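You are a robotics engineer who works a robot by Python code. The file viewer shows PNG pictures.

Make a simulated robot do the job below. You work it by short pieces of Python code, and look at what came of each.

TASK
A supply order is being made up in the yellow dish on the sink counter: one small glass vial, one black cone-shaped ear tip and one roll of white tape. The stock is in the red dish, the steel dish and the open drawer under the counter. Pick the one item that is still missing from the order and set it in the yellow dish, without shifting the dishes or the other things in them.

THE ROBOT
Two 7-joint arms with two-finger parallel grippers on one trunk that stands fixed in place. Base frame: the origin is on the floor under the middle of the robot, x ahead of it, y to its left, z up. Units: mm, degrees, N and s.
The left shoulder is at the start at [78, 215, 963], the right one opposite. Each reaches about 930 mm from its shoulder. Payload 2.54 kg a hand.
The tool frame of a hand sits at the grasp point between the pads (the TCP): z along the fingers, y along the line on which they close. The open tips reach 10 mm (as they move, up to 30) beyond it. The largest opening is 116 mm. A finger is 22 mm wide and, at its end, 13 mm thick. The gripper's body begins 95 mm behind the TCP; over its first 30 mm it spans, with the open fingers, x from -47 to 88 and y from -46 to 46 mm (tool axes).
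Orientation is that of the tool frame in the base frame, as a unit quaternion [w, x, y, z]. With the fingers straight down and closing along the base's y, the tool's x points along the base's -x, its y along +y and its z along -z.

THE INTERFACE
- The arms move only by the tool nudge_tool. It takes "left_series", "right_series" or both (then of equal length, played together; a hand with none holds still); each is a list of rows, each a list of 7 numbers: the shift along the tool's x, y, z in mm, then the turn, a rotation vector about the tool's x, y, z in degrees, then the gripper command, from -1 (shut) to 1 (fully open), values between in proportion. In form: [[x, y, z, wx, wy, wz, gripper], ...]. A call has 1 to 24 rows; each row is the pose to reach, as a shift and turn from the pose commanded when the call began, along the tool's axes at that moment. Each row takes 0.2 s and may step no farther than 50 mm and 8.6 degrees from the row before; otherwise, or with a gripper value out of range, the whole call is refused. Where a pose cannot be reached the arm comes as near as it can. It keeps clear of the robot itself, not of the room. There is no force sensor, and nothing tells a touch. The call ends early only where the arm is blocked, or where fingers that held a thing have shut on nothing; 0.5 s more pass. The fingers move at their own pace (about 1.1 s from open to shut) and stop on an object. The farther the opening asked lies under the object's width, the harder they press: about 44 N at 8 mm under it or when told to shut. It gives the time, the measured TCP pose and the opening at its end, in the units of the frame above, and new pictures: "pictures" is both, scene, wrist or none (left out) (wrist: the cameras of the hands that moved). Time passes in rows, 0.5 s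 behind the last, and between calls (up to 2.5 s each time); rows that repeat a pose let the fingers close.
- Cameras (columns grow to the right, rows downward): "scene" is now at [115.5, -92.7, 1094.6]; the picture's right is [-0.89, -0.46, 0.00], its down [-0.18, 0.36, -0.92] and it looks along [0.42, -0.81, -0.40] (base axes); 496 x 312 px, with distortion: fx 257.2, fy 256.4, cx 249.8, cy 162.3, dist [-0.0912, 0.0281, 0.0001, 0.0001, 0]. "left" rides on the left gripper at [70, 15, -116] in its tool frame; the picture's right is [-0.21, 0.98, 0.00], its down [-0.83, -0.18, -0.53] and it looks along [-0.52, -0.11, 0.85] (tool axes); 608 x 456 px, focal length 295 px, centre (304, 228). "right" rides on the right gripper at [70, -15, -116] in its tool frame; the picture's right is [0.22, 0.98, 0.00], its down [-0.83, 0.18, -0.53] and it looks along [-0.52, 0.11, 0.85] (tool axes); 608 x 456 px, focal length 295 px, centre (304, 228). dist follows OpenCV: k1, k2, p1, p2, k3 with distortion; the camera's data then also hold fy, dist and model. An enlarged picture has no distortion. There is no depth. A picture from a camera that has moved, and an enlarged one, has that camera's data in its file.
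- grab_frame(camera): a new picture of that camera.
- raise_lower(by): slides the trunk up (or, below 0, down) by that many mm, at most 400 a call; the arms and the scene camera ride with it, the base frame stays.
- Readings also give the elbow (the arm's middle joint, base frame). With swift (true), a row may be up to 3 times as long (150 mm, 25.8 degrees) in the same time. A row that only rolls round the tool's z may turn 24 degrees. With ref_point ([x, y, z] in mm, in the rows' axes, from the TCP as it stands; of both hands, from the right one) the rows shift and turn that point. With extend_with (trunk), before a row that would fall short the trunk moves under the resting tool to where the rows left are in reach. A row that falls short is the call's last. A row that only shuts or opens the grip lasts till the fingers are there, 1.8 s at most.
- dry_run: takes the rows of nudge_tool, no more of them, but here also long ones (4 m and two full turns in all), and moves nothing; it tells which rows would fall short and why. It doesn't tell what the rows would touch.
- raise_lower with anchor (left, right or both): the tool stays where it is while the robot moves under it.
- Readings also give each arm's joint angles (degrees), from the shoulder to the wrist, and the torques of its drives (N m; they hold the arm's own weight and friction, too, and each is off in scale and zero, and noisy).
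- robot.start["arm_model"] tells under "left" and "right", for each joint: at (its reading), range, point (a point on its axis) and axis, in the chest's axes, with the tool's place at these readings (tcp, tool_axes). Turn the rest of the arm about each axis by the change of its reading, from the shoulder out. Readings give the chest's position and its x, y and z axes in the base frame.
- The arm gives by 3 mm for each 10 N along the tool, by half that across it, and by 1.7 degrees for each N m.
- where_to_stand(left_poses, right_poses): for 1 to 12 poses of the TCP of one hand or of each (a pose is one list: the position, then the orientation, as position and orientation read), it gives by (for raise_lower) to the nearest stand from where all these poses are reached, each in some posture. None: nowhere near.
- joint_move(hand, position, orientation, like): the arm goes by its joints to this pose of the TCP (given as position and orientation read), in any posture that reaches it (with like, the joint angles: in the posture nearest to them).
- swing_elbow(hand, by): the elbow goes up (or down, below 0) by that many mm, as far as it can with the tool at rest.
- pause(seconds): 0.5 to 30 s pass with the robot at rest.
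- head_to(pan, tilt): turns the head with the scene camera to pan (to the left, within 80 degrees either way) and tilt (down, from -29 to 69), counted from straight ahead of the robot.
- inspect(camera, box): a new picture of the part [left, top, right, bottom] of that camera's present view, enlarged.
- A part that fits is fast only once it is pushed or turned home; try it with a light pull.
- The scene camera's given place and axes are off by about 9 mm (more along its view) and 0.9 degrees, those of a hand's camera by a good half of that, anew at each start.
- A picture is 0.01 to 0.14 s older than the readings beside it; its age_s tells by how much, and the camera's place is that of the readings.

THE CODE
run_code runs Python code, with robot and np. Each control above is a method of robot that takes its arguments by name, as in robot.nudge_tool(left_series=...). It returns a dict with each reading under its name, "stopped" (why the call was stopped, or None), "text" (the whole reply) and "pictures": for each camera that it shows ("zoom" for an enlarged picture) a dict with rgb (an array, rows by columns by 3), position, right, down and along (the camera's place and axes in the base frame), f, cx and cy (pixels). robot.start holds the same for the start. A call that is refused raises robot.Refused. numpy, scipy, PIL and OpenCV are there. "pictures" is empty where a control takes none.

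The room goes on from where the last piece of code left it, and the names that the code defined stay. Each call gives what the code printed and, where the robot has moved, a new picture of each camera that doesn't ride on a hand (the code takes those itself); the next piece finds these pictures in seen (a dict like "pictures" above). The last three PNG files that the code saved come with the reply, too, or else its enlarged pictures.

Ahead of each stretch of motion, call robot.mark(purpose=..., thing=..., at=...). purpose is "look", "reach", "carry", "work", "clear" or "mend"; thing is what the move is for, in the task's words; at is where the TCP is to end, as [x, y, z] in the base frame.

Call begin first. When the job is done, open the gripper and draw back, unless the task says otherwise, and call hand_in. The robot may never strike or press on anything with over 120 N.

Request:
begin()

```text
The code runs in /workdir/runs/start0.
clock: 0.0
left_position: [479.9, -34.5, 1050.7]
left_orientation: [0.0, 0.0, 1.0, 0.0]
left_width: 116.1
left_joint angles: [126.8, 10.9, -87.2, 74.8, 123.6, -107.5, 70.2]
left_joint torques: [15.14, 1.36, 5.94, -5.11, -0.29, 0.2, -0.27]
left_elbow: [357.7, 261.7, 1171.7]
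right_position: [394.7, -446.3, 1079.0]
right_orientation: [0.0, 0.002, 1.0, 0.0]
right_width: 115.9
right_joint angles: [5.0, 130.5, 15.4, 87.6, 131.8, -108.1, 8.6]
right_joint torques: [7.38, 11.43, 6.19, -4.86, -0.05, -0.06, 0.04]
right_elbow: [78.6, -477.6, 1198.4]
trunk travel left (down, up): [-200.0, 89.0]
chest position: [48.4, -0.3, 964.0]
chest axes: [[1.0, 0.0, 0.0], [0.0, 1.0, 0.0], [0.0, 0.0, 1.0]]
head pan, tilt: [-62.9, 23.8]
at 0 s; pictures: scene
```

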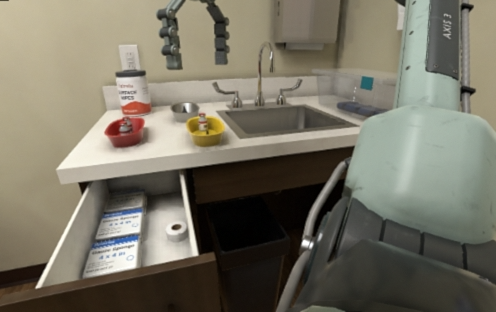

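```python
print(robot.start.keys())
print(robot.start['arm_model'])
p=robot.start['pictures']['scene']; print({k:v for k,v in p.items() if k!='rgb'})
z1=robot.inspect(camera='scene', box=[165,95,245,155])
z2=robot.inspect(camera='scene', box=[85,100,165,160])
z3=robot.inspect(camera='scene', box=[70,170,230,290])
print(z1['text'])
print({k:v for k,v in z1['pictures']['zoom'].items() if k!='rgb'}, z1['pictures']['zoom']['rgb'].shape)
```

```text
dict_keys(['stopped', 'text', 'clock', 'left_position', 'left_orientation', 'left_width', 'left_joint angles', 'left_joint torques', 'left_elbow', 'right_position', 'right_orientation', 'right_width', 'right_joint angles', 'right_joint torques', 'right_elbow', 'trunk travel left (down, up)', 'chest position', 'chest axes', 'head pan, tilt', 'pictures', 'arm_model'])
{'left': {'at': [126.82, 10.87, -87.2, 74.77, 123.62, -107.54, 70.16], 'range': [[-66.0, 170.0], [-23.0, 147.0], [-147.0, 147.0], [2.0, 144.0], [-164.0, 164.0], [-115.0, 115.0], [-172.0, 172.0]], 'point': [[30.0, 150.6, 0.0], [30.0, 215.0, 0.0], [112.6, 234.8, 61.8], [307.6, 261.4, 209.0], [357.4, 172.6, 252.4], [432.2, -34.8, 322.0], [432.2, -34.8, 267.0]], 'axis': [[0.0, -1.0, 0.0], [-0.5993, 0.0, 0.8005], [-0.7862, -0.1886, -0.5885], [0.6059, -0.048, -0.7941], [-0.3237, 0.8969, -0.3013], [-0.9406, -0.3395, 0.0001], [0.0001, -0.0001, 1.0]], 'slides': [False, False, False, False, False, False, False], 'tcp': [432.2, -34.7, 87.0], 'tool_axes': [[-1.0, -0.0001, 0.0001], [-0.0001, 1.0, 0.0001], [-0.0001, 0.0001, -1.0]]}, 'right': {'at': [5.0, 130.46, 15.41, 87.59, 131.83, -108.15, 8.55], 'range': [[-66.0, 170.0], [-23.0, 147.0], [-147.0, 147.0], [2.0, 144.0], [-164.0, 164.0], [-115.0, 115.0], [-172.0, 172.0]], 'point': [[30.0, -150.6, 0.0], [30.0, -215.0, 0.0], [24.1, -294.9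, 67.9], [29.1, -477.9, 231.9], [129.4, -478.0, 278.6], [346.6, -445.5, 350.8], [346.6, -445.5, 295.8]], 'axis': [[0.0, -1.0, 0.0], [-0.9962, 0.0, -0.0872], [-0.0566, -0.7609, 0.6464], [-0.3287, 0.6255, 0.7076], [0.9395, 0.1403, 0.3124], [0.1476, -0.9891, 0.0004], [0.001, -0.0002, -1.0]], 'slides': [False, False, False, False, False, False, False], 'tcp': [346.8, -445.6, 115.9], 'tool_axes': [[-1.0, 0.0011, -0.001], [0.0011, 1.0, -0.0002], [0.001, -0.0002, -1.0]]}}
{'position': array([ 115.5,  -92.7, 1094.6]), 'right': array([-0.8901, -0.4557,  0.    ]), 'down': array([-0.1838,  0.359 , -0.9151]), 'along': array([ 0.417 , -0.8145, -0.4033]), 'f': 257.2, 'cx': 249.8, 'cy': 162.3, 'fy': 256.4, 'dist': array([-0.0912,  0.0281,  0.0001,  0.0001,  0.    ]), 'model': 'radial', 'age_s': 0.016}
5.09 times; it has an f, cx and cy of its own
{'position': array([ 115.5,  -92.7, 1094.6]), 'right': array([-0.8901, -0.4557,  0.    ]), 'down': array([-0.1838,  0.359 , -0.9151]), 'along': array([ 0.417 , -0.8145, -0.4033]), 'f': 1308.1, 'cx': 479.4, 'cy': 348.9, 'age_s': 0.016} (312, 496, 3)
at 0 s; pictures: 002_zoom.png, 003_zoom.png, 004_zoom.png
```

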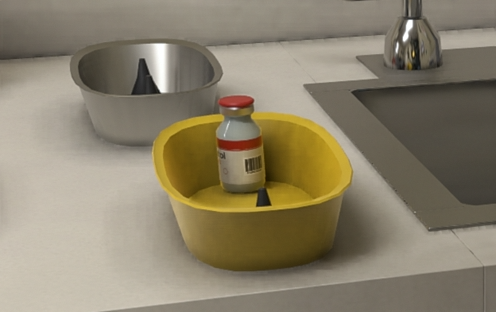

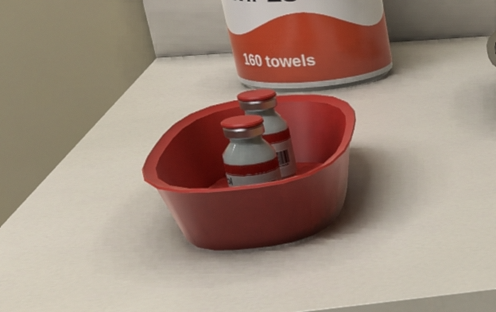

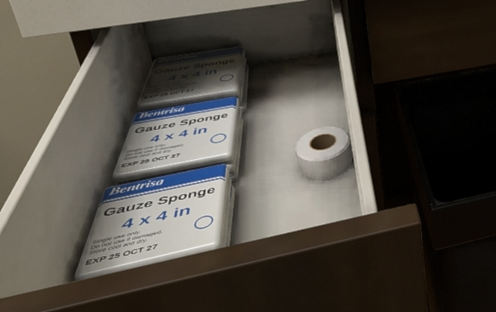

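```python
from PIL import Image
import cv2
def save(p,name,scale=1):
    im=Image.fromarray(np.asarray(p['rgb']).astype(np.uint8))
    if scale!=1: im=im.resize((int(im.width*scale),int(im.height*scale)),Image.LANCZOS)
    im.save(name)
def info(p): print({k:v for k,v in p.items() if k!='rgb'})
R0=robot.grab_frame(camera='right')['pictures']['right']; save(R0,'r0.png',2); info(R0)
L0=robot.grab_frame(camera='left')['pictures']['left']; save(L0,'l0.png',2); info(L0)
S0=robot.grab_frame(camera='scene')['pictures']['scene']; save(S0,'s0.png',3); info(S0)
```

```text
{'position': array([ 323.4, -461.4, 1195.7]), 'right': array([-2.120e-01,  9.772e-01, -5.000e-04]), 'down': array([0.826 , 0.1794, 0.5343]), 'along': array([ 0.5223,  0.1129, -0.8453]), 'f': 294.8, 'cx': 304.0, 'cy': 228.0, 'age_s': 0.038}
{'position': array([ 410. ,  -18.9, 1167.4]), 'right': array([0.2138, 0.9769, 0.001 ]), 'down': array([ 0.8254, -0.1812,  0.5346]), 'along': array([ 0.5225, -0.1135, -0.8451]), 'f': 294.8, 'cx': 304.0, 'cy': 228.0, 'age_s': 0.038}
{'position': array([ 115.5,  -92.7, 1094.6]), 'right': array([-0.8901, -0.4557,  0.    ]), 'down': array([-0.1838,  0.359 , -0.9151]), 'along': array([ 0.417 , -0.8145, -0.4033]), 'f': 257.2, 'cx': 249.8, 'cy': 162.3, 'fy': 256.4, 'dist': array([-0.0912,  0.0281,  0.0001,  0.0001,  0.    ]), 'model': 'radial', 'age_s': 0.016}
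at 0 s; pictures: r0.png, l0.png, s0.png
```

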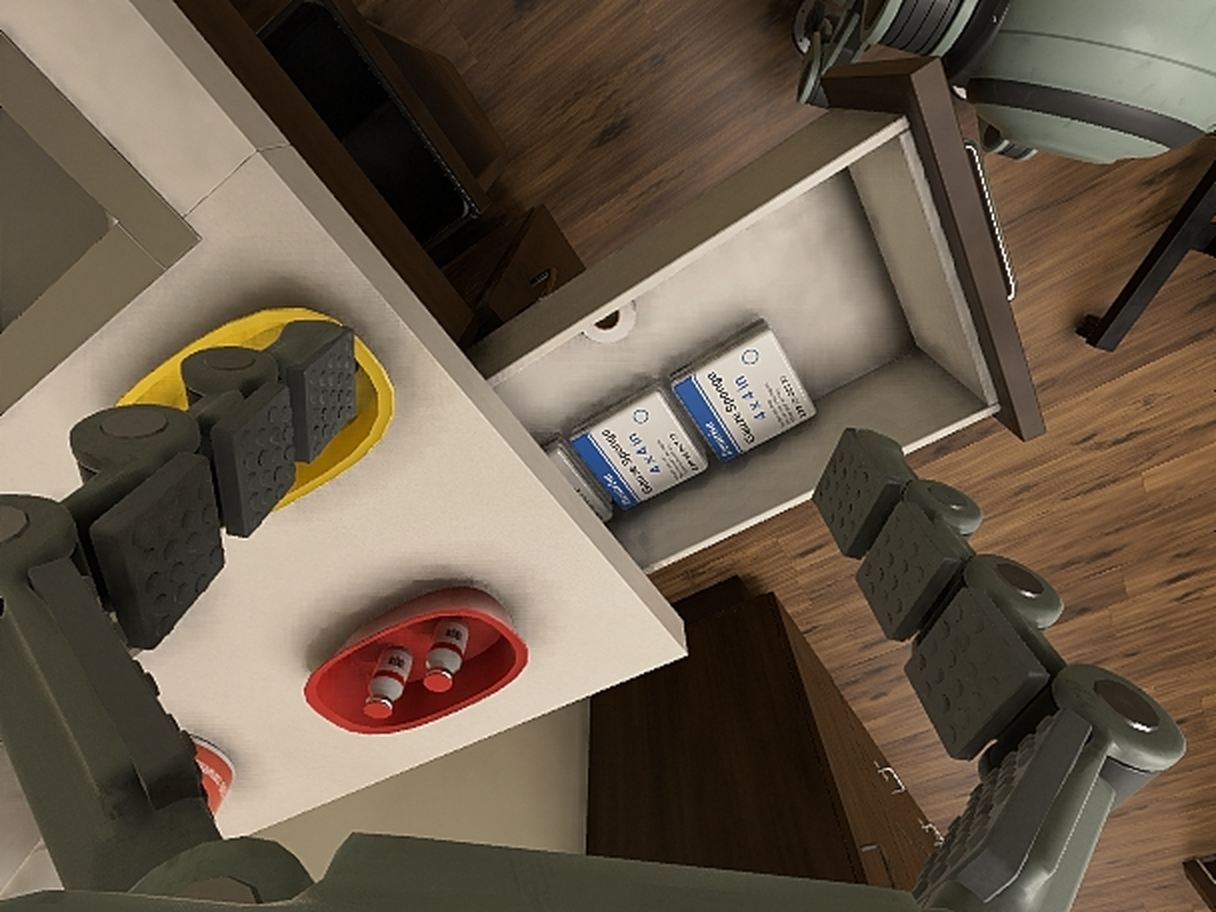

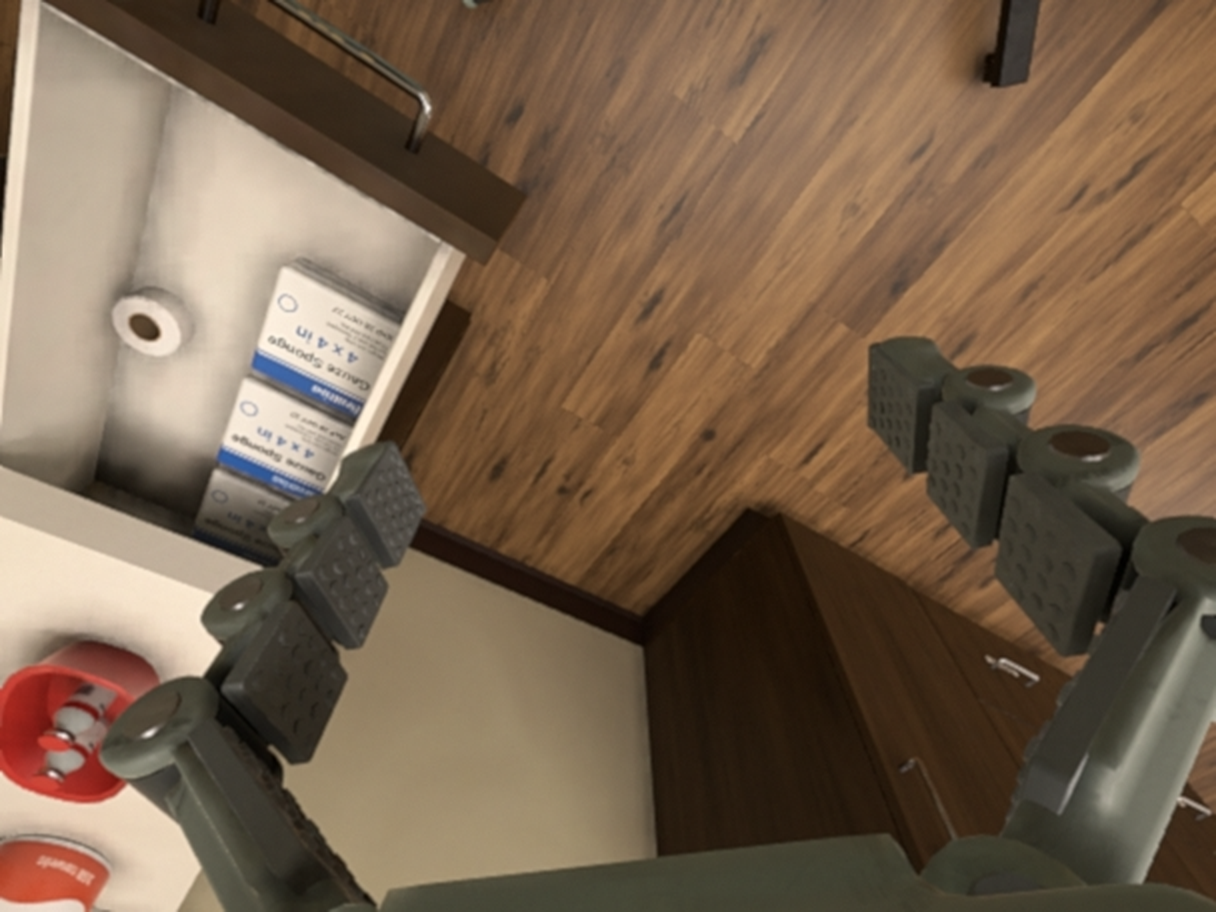

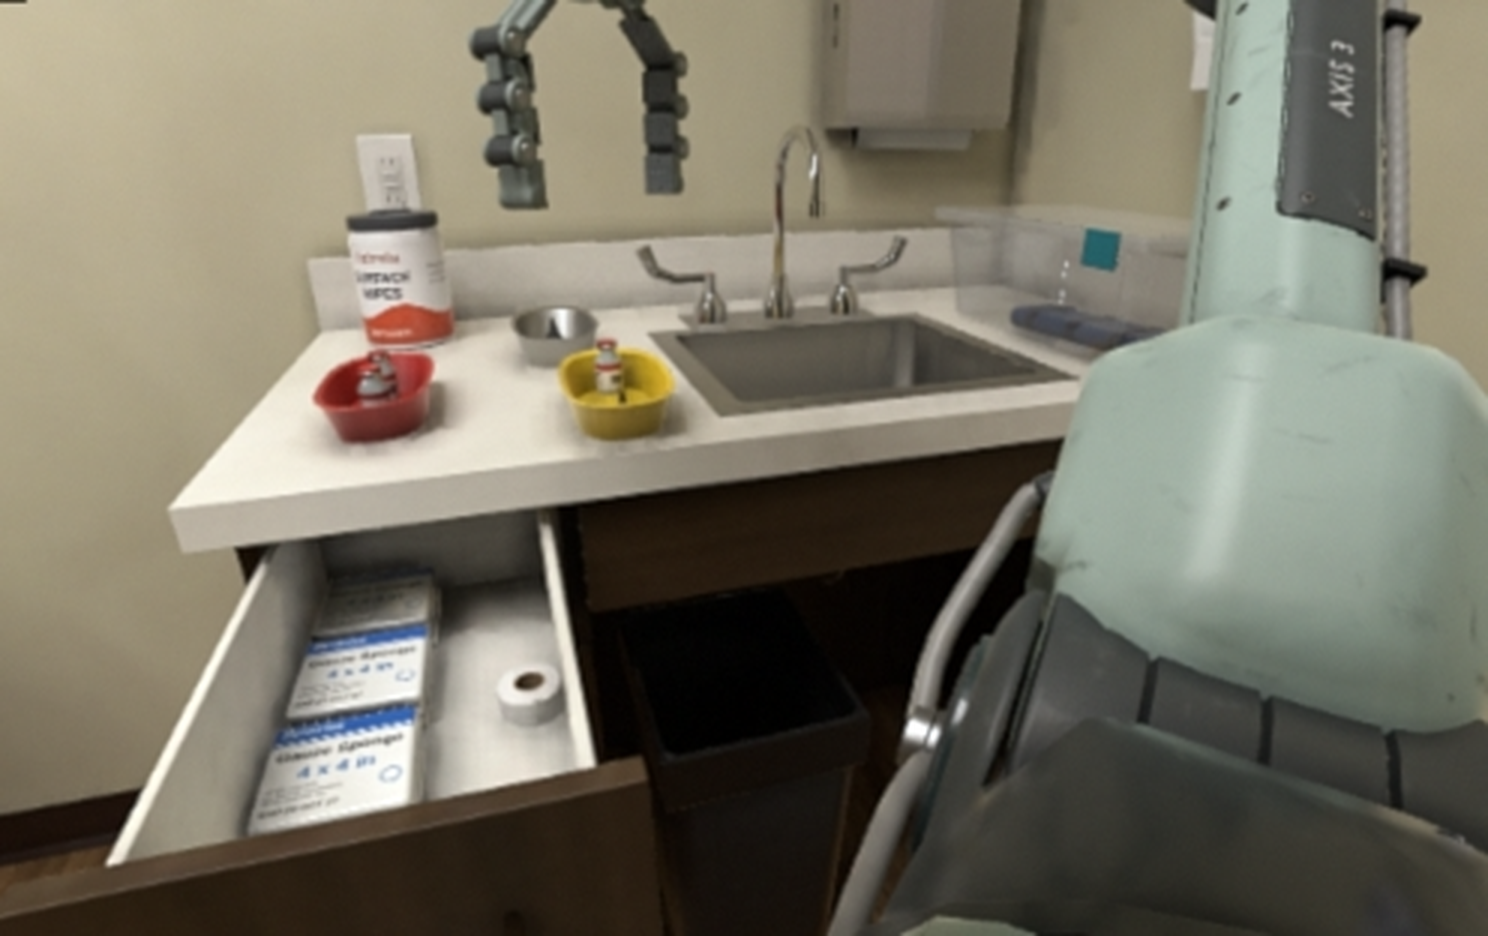

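```python
def ray(p,u,v):
    x=(u-p['cx'])/p['f']; y=(v-p['cy'])/p.get('fy',p['f'])
    if 'dist' in p and p['dist'] is not None:
        pts=cv2.undistortPoints(np.array([[[u,v]]],float),np.array([[p['f'],0,p['cx']],[0,p.get('fy',p['f']),p['cy']],[0,0,1]]),np.array(p['dist'],float))
        x,y=pts[0,0]
    d=np.array(p['along'])+x*np.array(p['right'])+y*np.array(p['down'])
    return np.array(p['position'],float), d/np.linalg.norm(d)
def tri(*obs):
    A=np.zeros((3,3));b=np.zeros(3);rs=[]
    for (p,u,v) in obs:
        o,d=ray(p,u,v); M=np.eye(3)-np.outer(d,d); A+=M;b+=M@o; rs.append((o,M))
    X=np.linalg.solve(A,b)
    return X.round(1),[round(float(np.linalg.norm(M@(X-o))),1) for o,M in rs]
def onz(p,u,v,z):
    o,d=ray(p,u,v); return (o+d*(z-o[2])/d[2]).round(1)
def proj(p,X):
    d=np.array(X,float)-np.array(p['position']); zz=d@np.array(p['along']); x=d@np.array(p['right'])/zz; y=d@np.array(p['down'])/zz
    if 'dist' in p and p['dist'] is not None:
        k1,k2,p1,p2,k3=p['dist']; r2=x*x+y*y; s=1+k1*r2+k2*r2*r2+k3*r2**3
        x,y=x*s+2*p1*x*y+p2*(r2+2*x*x), y*s+p1*(r2+2*y*y)+2*p2*x*y
    return np.array([p['cx']+p['f']*x,p['cy']+p.get('fy',p['f'])*y])
Zs=robot.inspect(camera='scene',box=[136,205,216,255])['pictures']['zoom']; save(Zs,'zs.png',2)
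Zl=robot.inspect(camera='left',box=[25,120,125,195])['pictures']['zoom']; save(Zl,'zl.png',2)
Zr=robot.inspect(camera='right',box=[255,120,355,195])['pictures']['zoom']; save(Zr,'zr.png',2)
for z in (Zs,Zl,Zr): info(z); print(z['rgb'].shape)
```

```text
{'position': array([ 115.5,  -92.7, 1094.6]), 'right': array([-0.8901, -0.4557,  0.    ]), 'down': array([-0.1838,  0.359 , -0.9151]), 'along': array([ 0.417 , -0.8145, -0.4033]), 'f': 1519.5, 'cx': 693.8, 'cy': -253.9, 'age_s': 0.016}
(312, 496, 3)
{'position': array([ 410. ,  -18.9, 1167.4]), 'right': array([0.2138, 0.9769, 0.001 ]), 'down': array([ 0.8254, -0.1812,  0.5346]), 'along': array([ 0.5225, -0.1135, -0.8451]), 'f': 1792.5, 'cx': 1696.3, 'cy': 656.6, 'age_s': 0.038}
(456, 608, 3)
{'position': array([ 323.4, -461.4, 1195.7]), 'right': array([-2.120e-01,  9.772e-01, -5.000e-04]), 'down': array([0.826 , 0.1794, 0.5343]), 'along': array([ 0.5223,  0.1129, -0.8453]), 'f': 1792.5, 'cx': 297.9, 'cy': 656.6, 'age_s': 0.038}
(456, 608, 3)
at 0 s; pictures: zs.png, zl.png, zr.png
```

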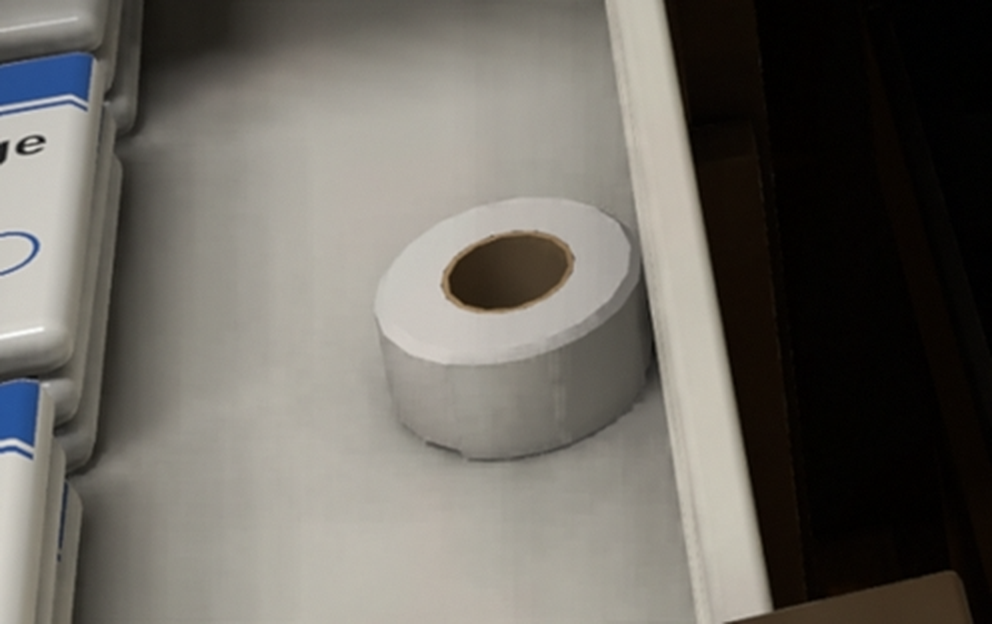

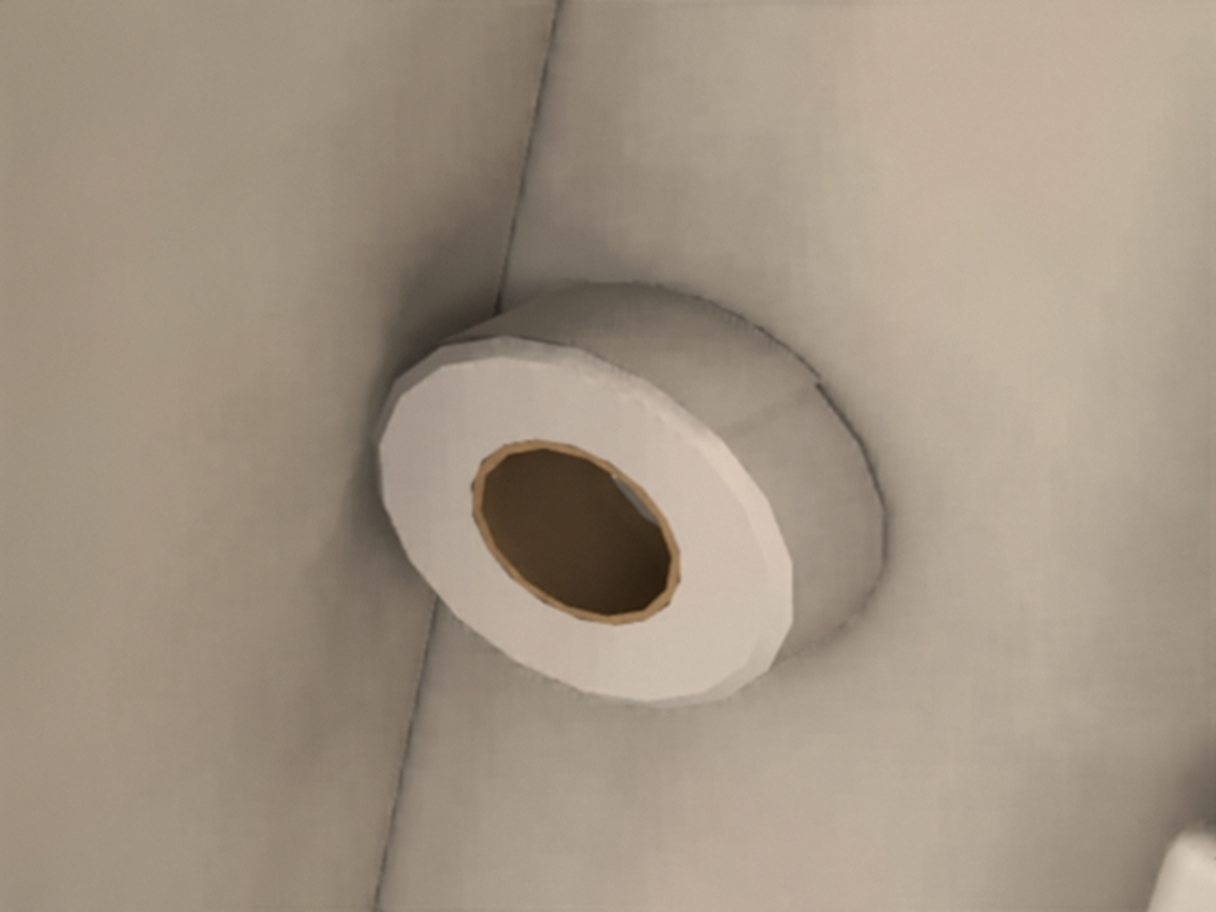

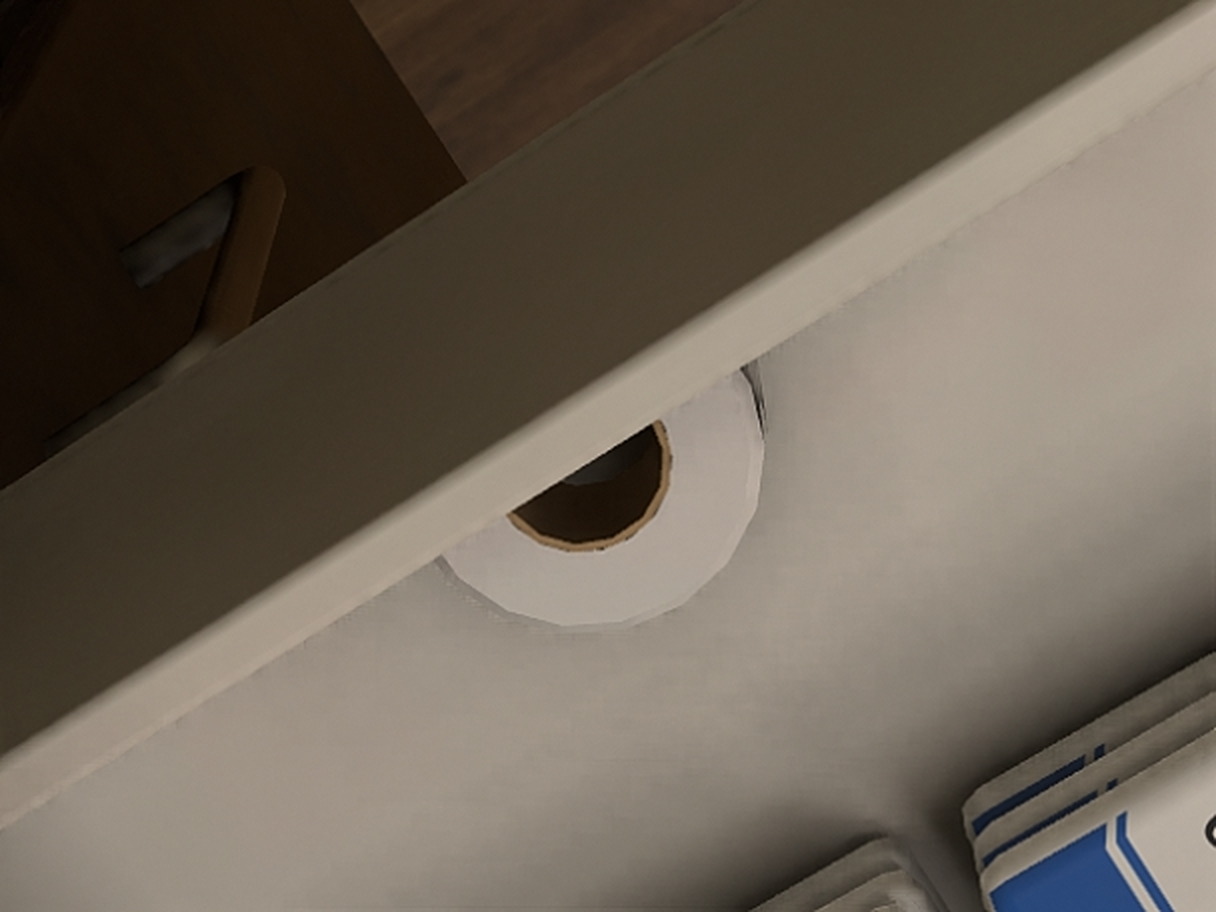

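```python
print('tape',tri((Zs,508/2,271/2),(Zl,576/2,532/2),(Zr,587/2,467/2)))
print('tape LR',tri((Zl,576/2,532/2),(Zr,587/2,467/2)))
s=lambda u,v:(S0,u/3,v/3); l=lambda u,v:(L0,u/2,v/2); r=lambda u,v:(R0,u/2,v/2)
print('circle1',tri(s(391,773),l(288,303),r(750,357)),tri(l(288,303),r(750,357)))
print('circle2',tri(s(405,675),l(250,408),r(641,416)),tri(l(250,408),r(641,416)))
print('counter corner top',tri(s(170,509),r(688,655)))
print('counter corner bot',tri(s(183,552),r(683,620)))
print('drawer front corner',tri(s(641,757),r(913,61)), tri(s(646,778),r(938,57)))
print('drawer side/front inner',tri(s(588,767),l(30,5),r(902,127)))
print('drawer side/front inner 2',tri(s(116,863),l(452,250),r(995,409)))
print('sink corner',tri(s(721,416),r(201,239)))
print('vial red1',tri(s(371,371),r(438,681),l(56,738)))
print('vial red2',tri(s(379,355),r(379,709)))
```

```text
tape (array([ 488.5, -430. ,  712.4]), [12.8, 11.3, 3.2])
tape LR (array([ 492.8, -426.9,  699.9]), [2.0, 2.0])
circle1 (array([ 493.7, -302.7,  722.3]), [14.3, 12.7, 3.1]) (array([ 497.9, -296. ,  709.4]), [1.5, 1.5])
circle2 (array([ 570.3, -380.3,  721.1]), [14.2, 12.4, 3.4]) (array([ 576.5, -375.5,  708.1]), [1.6, 1.6])
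counter corner top (array([ 686.9, -318.5,  877.4]), [4.5, 4.5])
counter corner bot (array([ 686.8, -318.4,  842.6]), [3.2, 3.2])
drawer front corner (array([ 282.7, -312.4,  837.8]), [1.4, 1.4]) (array([ 276.2, -302.1,  837. ]), [1.2, 1.2])
drawer side/front inner (array([ 313.2, -296.3,  815.2]), [13.1, 13.7, 4.7])
drawer side/front inner 2 (array([ 465.7, -144.3,  811.5]), [20.7, 19.2, 5.8])
sink corner (array([ 432.5, -653. ,  879.2]), [1.9, 1.9])
vial red1 (array([ 716.1, -509.6,  915.3]), [12.8, 4.3, 9.4])
vial red2 (array([ 732.9, -544.6,  928.8]), [3.8, 3.8])
at 0 s; pictures: none, as the robot has not moved
```

```python
Ys=robot.inspect(camera='scene',box=[175,108,239,150])['pictures']['zoom']; save(Ys,'ys.png',2.5)
Yr=robot.inspect(camera='right',box=[45,140,215,268])['pictures']['zoom']; save(Yr,'yr.png',2)
Rr=robot.inspect(camera='right',box=[140,280,276,382])['pictures']['zoom']; save(Rr,'rr.png',2)
for z in (Ys,Yr,Rr): info(z); print(z['rgb'].shape)
```

```text
{'position': array([ 115.5,  -92.7, 1094.6]), 'right': array([-0.8901, -0.4557,  0.    ]), 'down': array([-0.1838,  0.359 , -0.9151]), 'along': array([ 0.417 , -0.8145, -0.4033]), 'f': 1877.0, 'cx': 563.4, 'cy': 401.8, 'age_s': 0.016}
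(312, 496, 3)
{'position': array([ 323.4, -461.4, 1195.7]), 'right': array([-2.120e-01,  9.772e-01, -5.000e-04]), 'down': array([0.826 , 0.1794, 0.5343]), 'along': array([ 0.5223,  0.1129, -0.8453]), 'f': 1050.3, 'cx': 923.9, 'cy': 313.5, 'age_s': 0.038}
(456, 608, 3)
{'position': array([ 323.4, -461.4, 1195.7]), 'right': array([-2.120e-01,  9.772e-01, -5.000e-04]), 'down': array([0.826 , 0.1794, 0.5343]), 'along': array([ 0.5223,  0.1129, -0.8453]), 'f': 1318.0, 'cx': 733.2, 'cy': -232.5, 'age_s': 0.038}
(456, 608, 3)
at 0 s; pictures: ys.png, yr.png, rr.png
```

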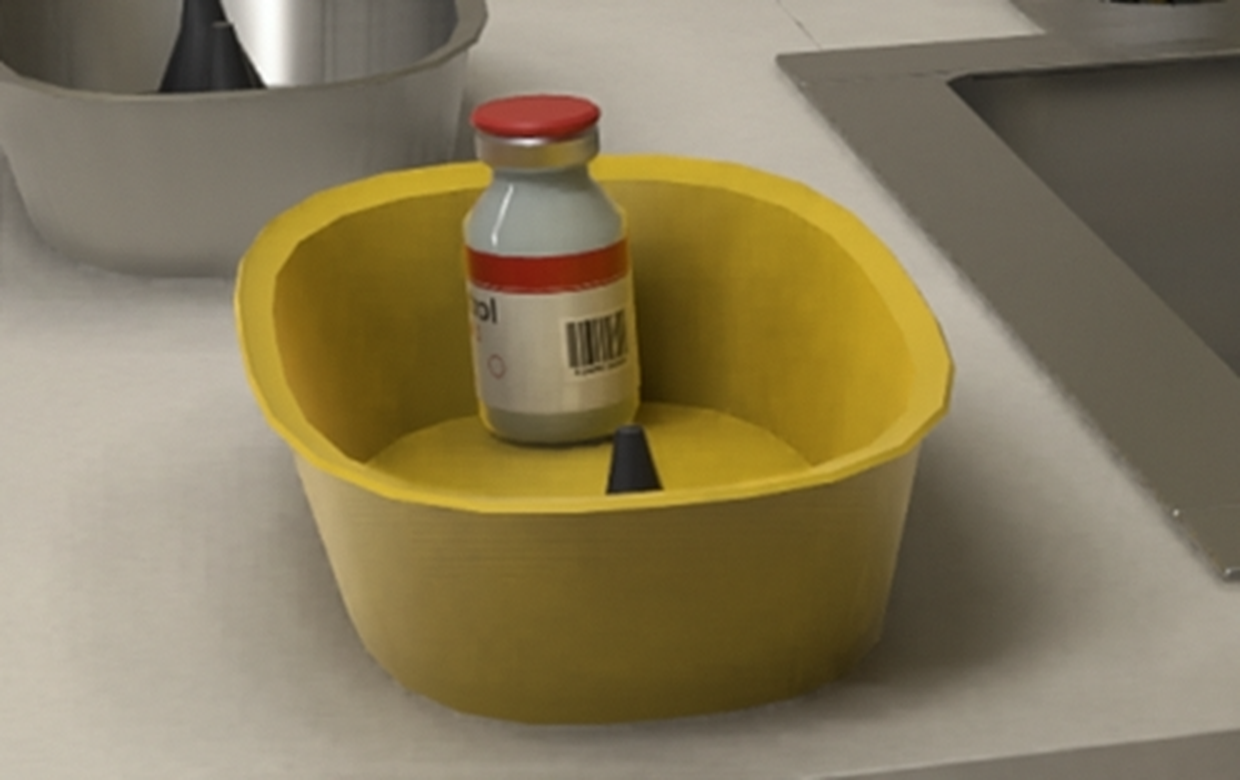

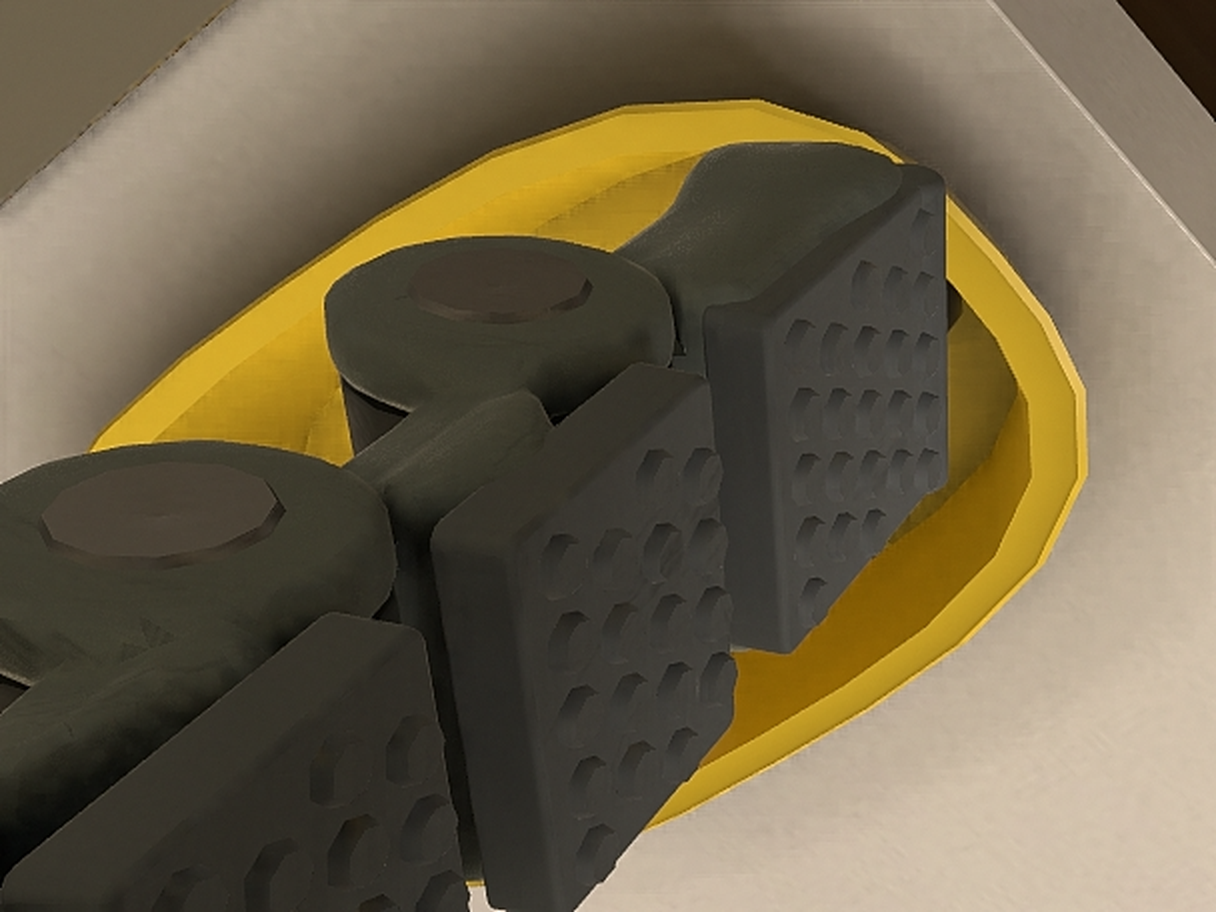

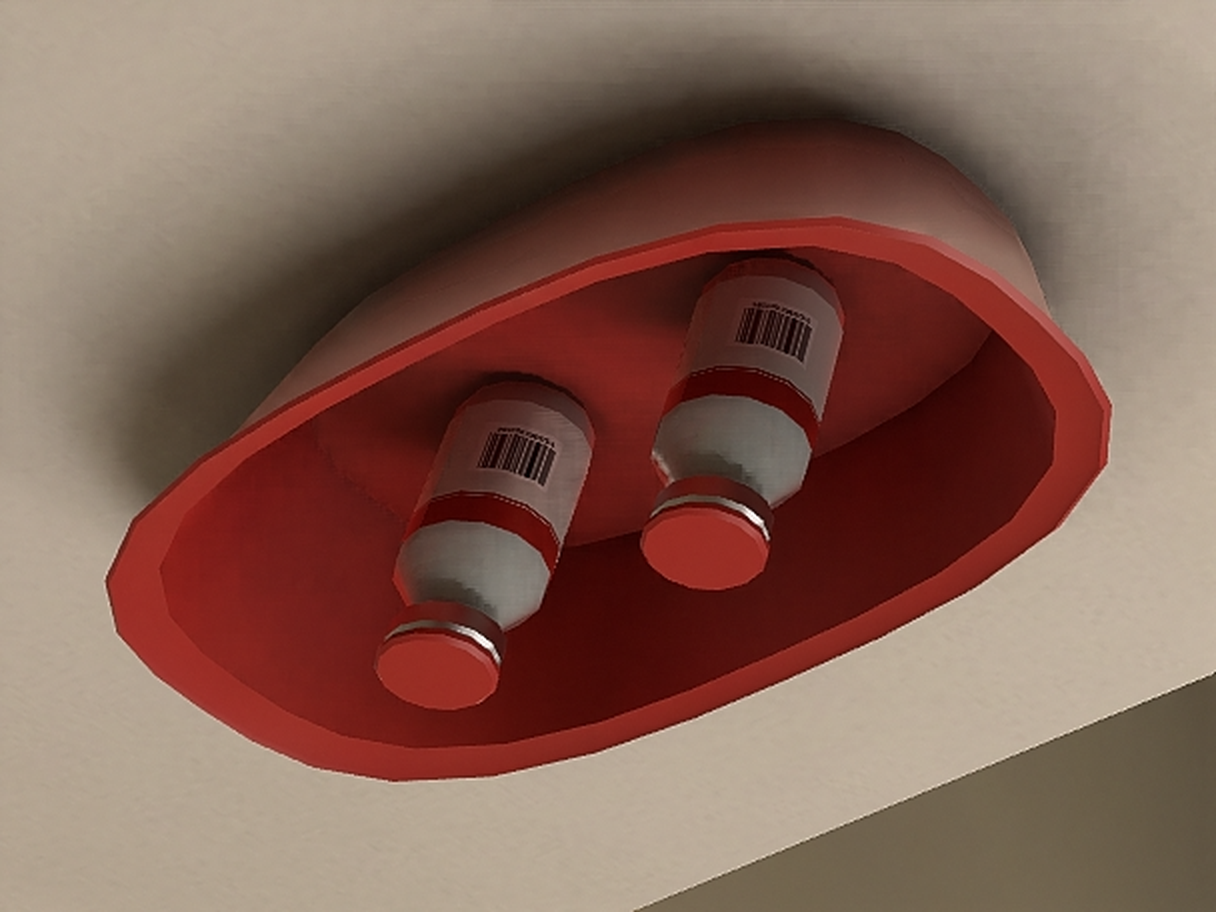

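```python
for z in (915,920,925):
    print(z)
    print(' scene rim',[tuple(onz(Ys,u/2.5,v/2.5,z)[:2]) for u,v in [(235,300),(270,420),(400,500),(560,512),(800,487),(950,380),(870,220),(640,155),(400,172)]])
    print(' right rim',[tuple(onz(Yr,u/2,v/2,z)[:2]) for u,v in [(92,445),(380,217),(625,106),(760,100),(950,200),(1085,390),(1085,470),(965,645),(645,828),(475,885)]])
for z in (925,930,935): print('vial top',onz(Ys,535/2.5,113/2.5,z))
print('vial bottom front',onz(Ys,562/2.5,445/2.5,881))
for z in (905,910,915): print('tip top',onz(Ys,629/2.5,428/2.5,z))
print('dish bottom front',onz(Ys,600/2.5,725/2.5,878))
for u,v in [(378,445),(790,610),(510,338),(660,703)]: print(onz(Zl,u/2,v/2,703))
for u,v in [(560,0),(500,310),(436,600),(378,910)]: print('wall',onz(Zl,u/2,v/2,678))
```

```text
915
 scene rim [(np.float64(566.1), np.float64(-602.3)), (np.float64(522.6), np.float64(-557.4)), (np.float64(485.4), np.float64(-537.5)), (np.float64(464.6), np.float64(-542.7)), (np.float64(443.8), np.float64(-564.9)), (np.float64(452.6), np.float64(-614.4)), (np.float64(510.0), np.float64(-682.6)), (np.float64(566.0), np.float64(-701.0)), (np.float64(593.2), np.float64(-674.3))]
 right rim [(np.float64(521.2), np.float64(-688.0)), (np.float64(474.0), np.float64(-640.3)), (np.float64(450.0), np.float64(-605.1)), (np.float64(445.2), np.float64(-587.0)), (np.float64(454.4), np.float64(-561.8)), (np.float64(480.3), np.float64(-542.7)), (np.float64(493.9), np.float64(-542.4)), (np.float64(529.9), np.float64(-560.3)), (np.float64(578.9), np.float64(-613.3)), (np.float64(598.0), np.float64(-642.8))]
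920
 scene rim [(np.float64(553.6), np.float64(-588.1)), (np.float64(511.3), np.float64(-544.5)), (np.float64(475.1), np.float64(-525.1)), (np.float64(454.9), np.float64(-530.1)), (np.float64(434.6), np.float64(-551.7)), (np.float64(443.2), np.float64(-599.9)), (np.float64(499.1), np.float64(-666.2)), (np.float64(553.4), np.float64(-684.1)), (np.float64(579.9), np.float64(-658.1))]
 right rim [(np.float64(517.7), np.float64(-684.0)), (np.float64(471.3), np.float64(-637.1)), (np.float64(447.7), np.float64(-602.5)), (np.float64(443.0), np.float64(-584.8)), (np.float64(452.0), np.float64(-560.0)), (np.float64(477.5), np.float64(-541.2)), (np.float64(490.9), np.float64(-540.9)), (np.float64(526.3), np.float64(-558.6)), (np.float64(574.4), np.float64(-610.5)), (np.float64(593.1), np.float64(-639.6))]
925
 scene rim [(np.float64(541.0), np.float64(-573.9)), (np.float64(500.0), np.float64(-531.6)), (np.float64(464.8), np.float64(-512.7)), (np.float64(445.2), np.float64(-517.6)), (np.float64(425.5), np.float64(-538.6)), (np.float64(433.9), np.float64(-585.4)), (np.float64(488.1), np.float64(-649.8)), (np.float64(540.9), np.float64(-667.1)), (np.float64(566.6), np.float64(-641.9))]
 right rim [(np.float64(514.1), np.float64(-679.9)), (np.float64(468.6), np.float64(-633.9)), (np.float64(445.5), np.float64(-600.0)), (np.float64(440.9), np.float64(-582.5)), (np.float64(449.7), np.float64(-558.3)), (np.float64(474.7), np.float64(-539.8)), (np.float64(487.8), np.float64(-539.5)), (np.float64(522.6), np.float64(-556.8)), (np.float64(569.8), np.float64(-607.8)), (np.float64(588.2), np.float64(-636.4))]
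vial top [ 572.  -682.5  925. ]
vial top [ 558.6 -665.1  930. ]
vial top [ 545.1 -647.7  935. ]
vial bottom front [ 550.8 -655.5  881. ]
tip top [ 498.4 -603.   905. ]
tip top [ 488.3 -589.6  910. ]
tip top [ 478.2 -576.1  915. ]
dish bottom front [ 476.5 -563.   878. ]
[ 478.  -443.2  703. ]
[ 510.3 -403.4  703. ]
[ 469.1 -417.   703. ]
[ 518.6 -429.   703. ]
wall [ 434.1 -403.7  678. ]
wall [ 468.5 -437.3  678. ]
wall [ 503.5 -472.8  678. ]
wall [ 545.  -512.9  678. ]
at 0 s; pictures: none, as the robot has not moved
```

```python
from scipy.spatial.transform import Rotation as Rot, Slerp
np.set_printoptions(suppress=True,precision=2,linewidth=160)
def q2R(q): return Rot.from_quat([q[1],q[2],q[3],q[0]])
def R2q(R):
    x,y,z,w=R.as_quat(); return [w,x,y,z]
def ori(az,tilt=0,side=0):
    # tool x points to azimuth az; the body leans by tilt toward tool +x, by side toward tool +y
    a=np.radians(az); x=np.array([np.cos(a),np.sin(a),0]); z=np.array([0,0,-1.]); y=np.cross(z,x)
    return Rot.from_matrix(np.c_[x,y,z])*Rot.from_euler('y',-tilt,degrees=True)*Rot.from_euler('x',side,degrees=True)
g=lambda w: float(np.clip(w/58-1,-1,1))
cmd={'p':np.array(robot.start['right_position'],float),'R':q2R(robot.start['right_orientation']),'g':1.0}
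def rows_of(poses):
    Ri=cmd['R'].inv()
    return [[*map(float,Ri.apply(np.array(p)-cmd['p'])),*map(float,(Ri*R).as_rotvec(degrees=True)),float(gg)] for p,R,gg in poses]
def seg(p0,R0,g0,p1,R1,g1,n=None,mm=40,deg=8.0):
    p0=np.array(p0,float);p1=np.array(p1,float)
    if n is None: n=int(max(1,np.ceil(np.linalg.norm(p1-p0)/mm),np.ceil(np.degrees((R0.inv()*R1).magnitude())/deg)))
    sl=Slerp([0,1],Rot.concatenate([R0,R1]))
    return [(p0+(p1-p0)*t,sl(t),g0+(g1-g0)*t) for t in np.arange(1,n+1)/n]
log=[]
def go(poses,pictures='both'):
    res=robot.nudge_tool(right_series=rows_of(poses),pictures=pictures)
    cmd['p'],cmd['R'],cmd['g']=np.array(poses[-1][0],float),poses[-1][1],poses[-1][2]
    log.append(res); print(res['text']); print('stopped',res['stopped'],'cmd',cmd['p'],np.round(R2q(cmd['R']),3))
    return res
print(ori(55,20).as_matrix())
test=[([440,-430,1000],ori(120,0),g(75)),([480,-385,880],ori(55,20),g(75)),([490,-415,760],ori(55,20),g(75)),([496,-421,708],ori(55,20),g(75)),([480,-385,900],ori(55,20),g(75)),([520,-615,1000],ori(87,20),g(75)),([520,-615,910],ori(87,20),g(75))]
print(robot.dry_run(right_series=rows_of(test))['text'])
```

```text
[[ 0.54  0.82 -0.2 ]
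 [ 0.77 -0.57 -0.28]
 [-0.34  0.   -0.94]]
every row is in reach
at 0 s; pictures: scene
```

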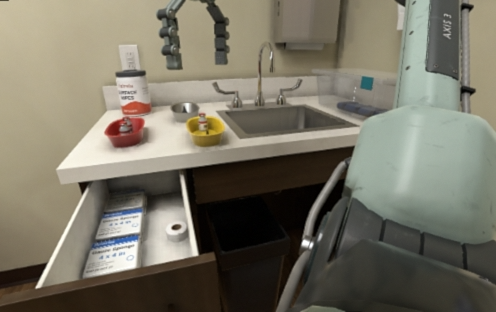

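```python
def mosaic(cam,n=3):
    base=robot.grab_frame(camera=cam)['pictures'][cam]
    H,W=base['rgb'].shape[:2]
    f=base['f']*n; pad=(30*n if cam=='scene' else 0)
    cx=base['cx']*n+pad; cy=base['cy']*n+pad
    out=np.zeros((H*n+2*pad,W*n+2*pad,3),np.uint8)
    m=n+1
    for i in range(m):
        for j in range(m):
            x0=(W-W/n)*j/(m-1); y0=(H-H/n)*i/(m-1)
            z=robot.inspect(camera=cam,box=[int(round(x0)),int(round(y0)),int(round(x0+W/n)),int(round(y0+H/n))])['pictures']['zoom']
            k=f/z['f']
            M=np.array([[k,0,cx-k*z['cx']+0.5*k-0.5],[0,k,cy-k*z['cy']+0.5*k-0.5]])
            w=cv2.warpAffine(np.asarray(z['rgb']).astype(np.uint8),M,(out.shape[1],out.shape[0]),flags=cv2.INTER_CUBIC)
            mk=cv2.warpAffine(np.ones(z['rgb'].shape[:2],np.uint8),M,(out.shape[1],out.shape[0]),flags=cv2.INTER_NEAREST)
            mk=cv2.erode(mk,np.ones((5,5),np.uint8))>0
            out[mk]=w[mk]
    return dict(rgb=out,position=base['position'],right=base['right'],down=base['down'],along=base['along'],f=f,cx=cx,cy=cy)
MS0=mosaic('scene',4); MR0=mosaic('right',3); ML0=mosaic('left',3)
save(MS0,'ms0.png'); save(MR0,'mr0.png'); save(ML0,'ml0.png')
print(MS0['rgb'].shape,MR0['rgb'].shape)
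```

```text
(1488, 2224, 3) (1368, 1824, 3)
at 0 s; pictures: mr0.png, ml0.png
```

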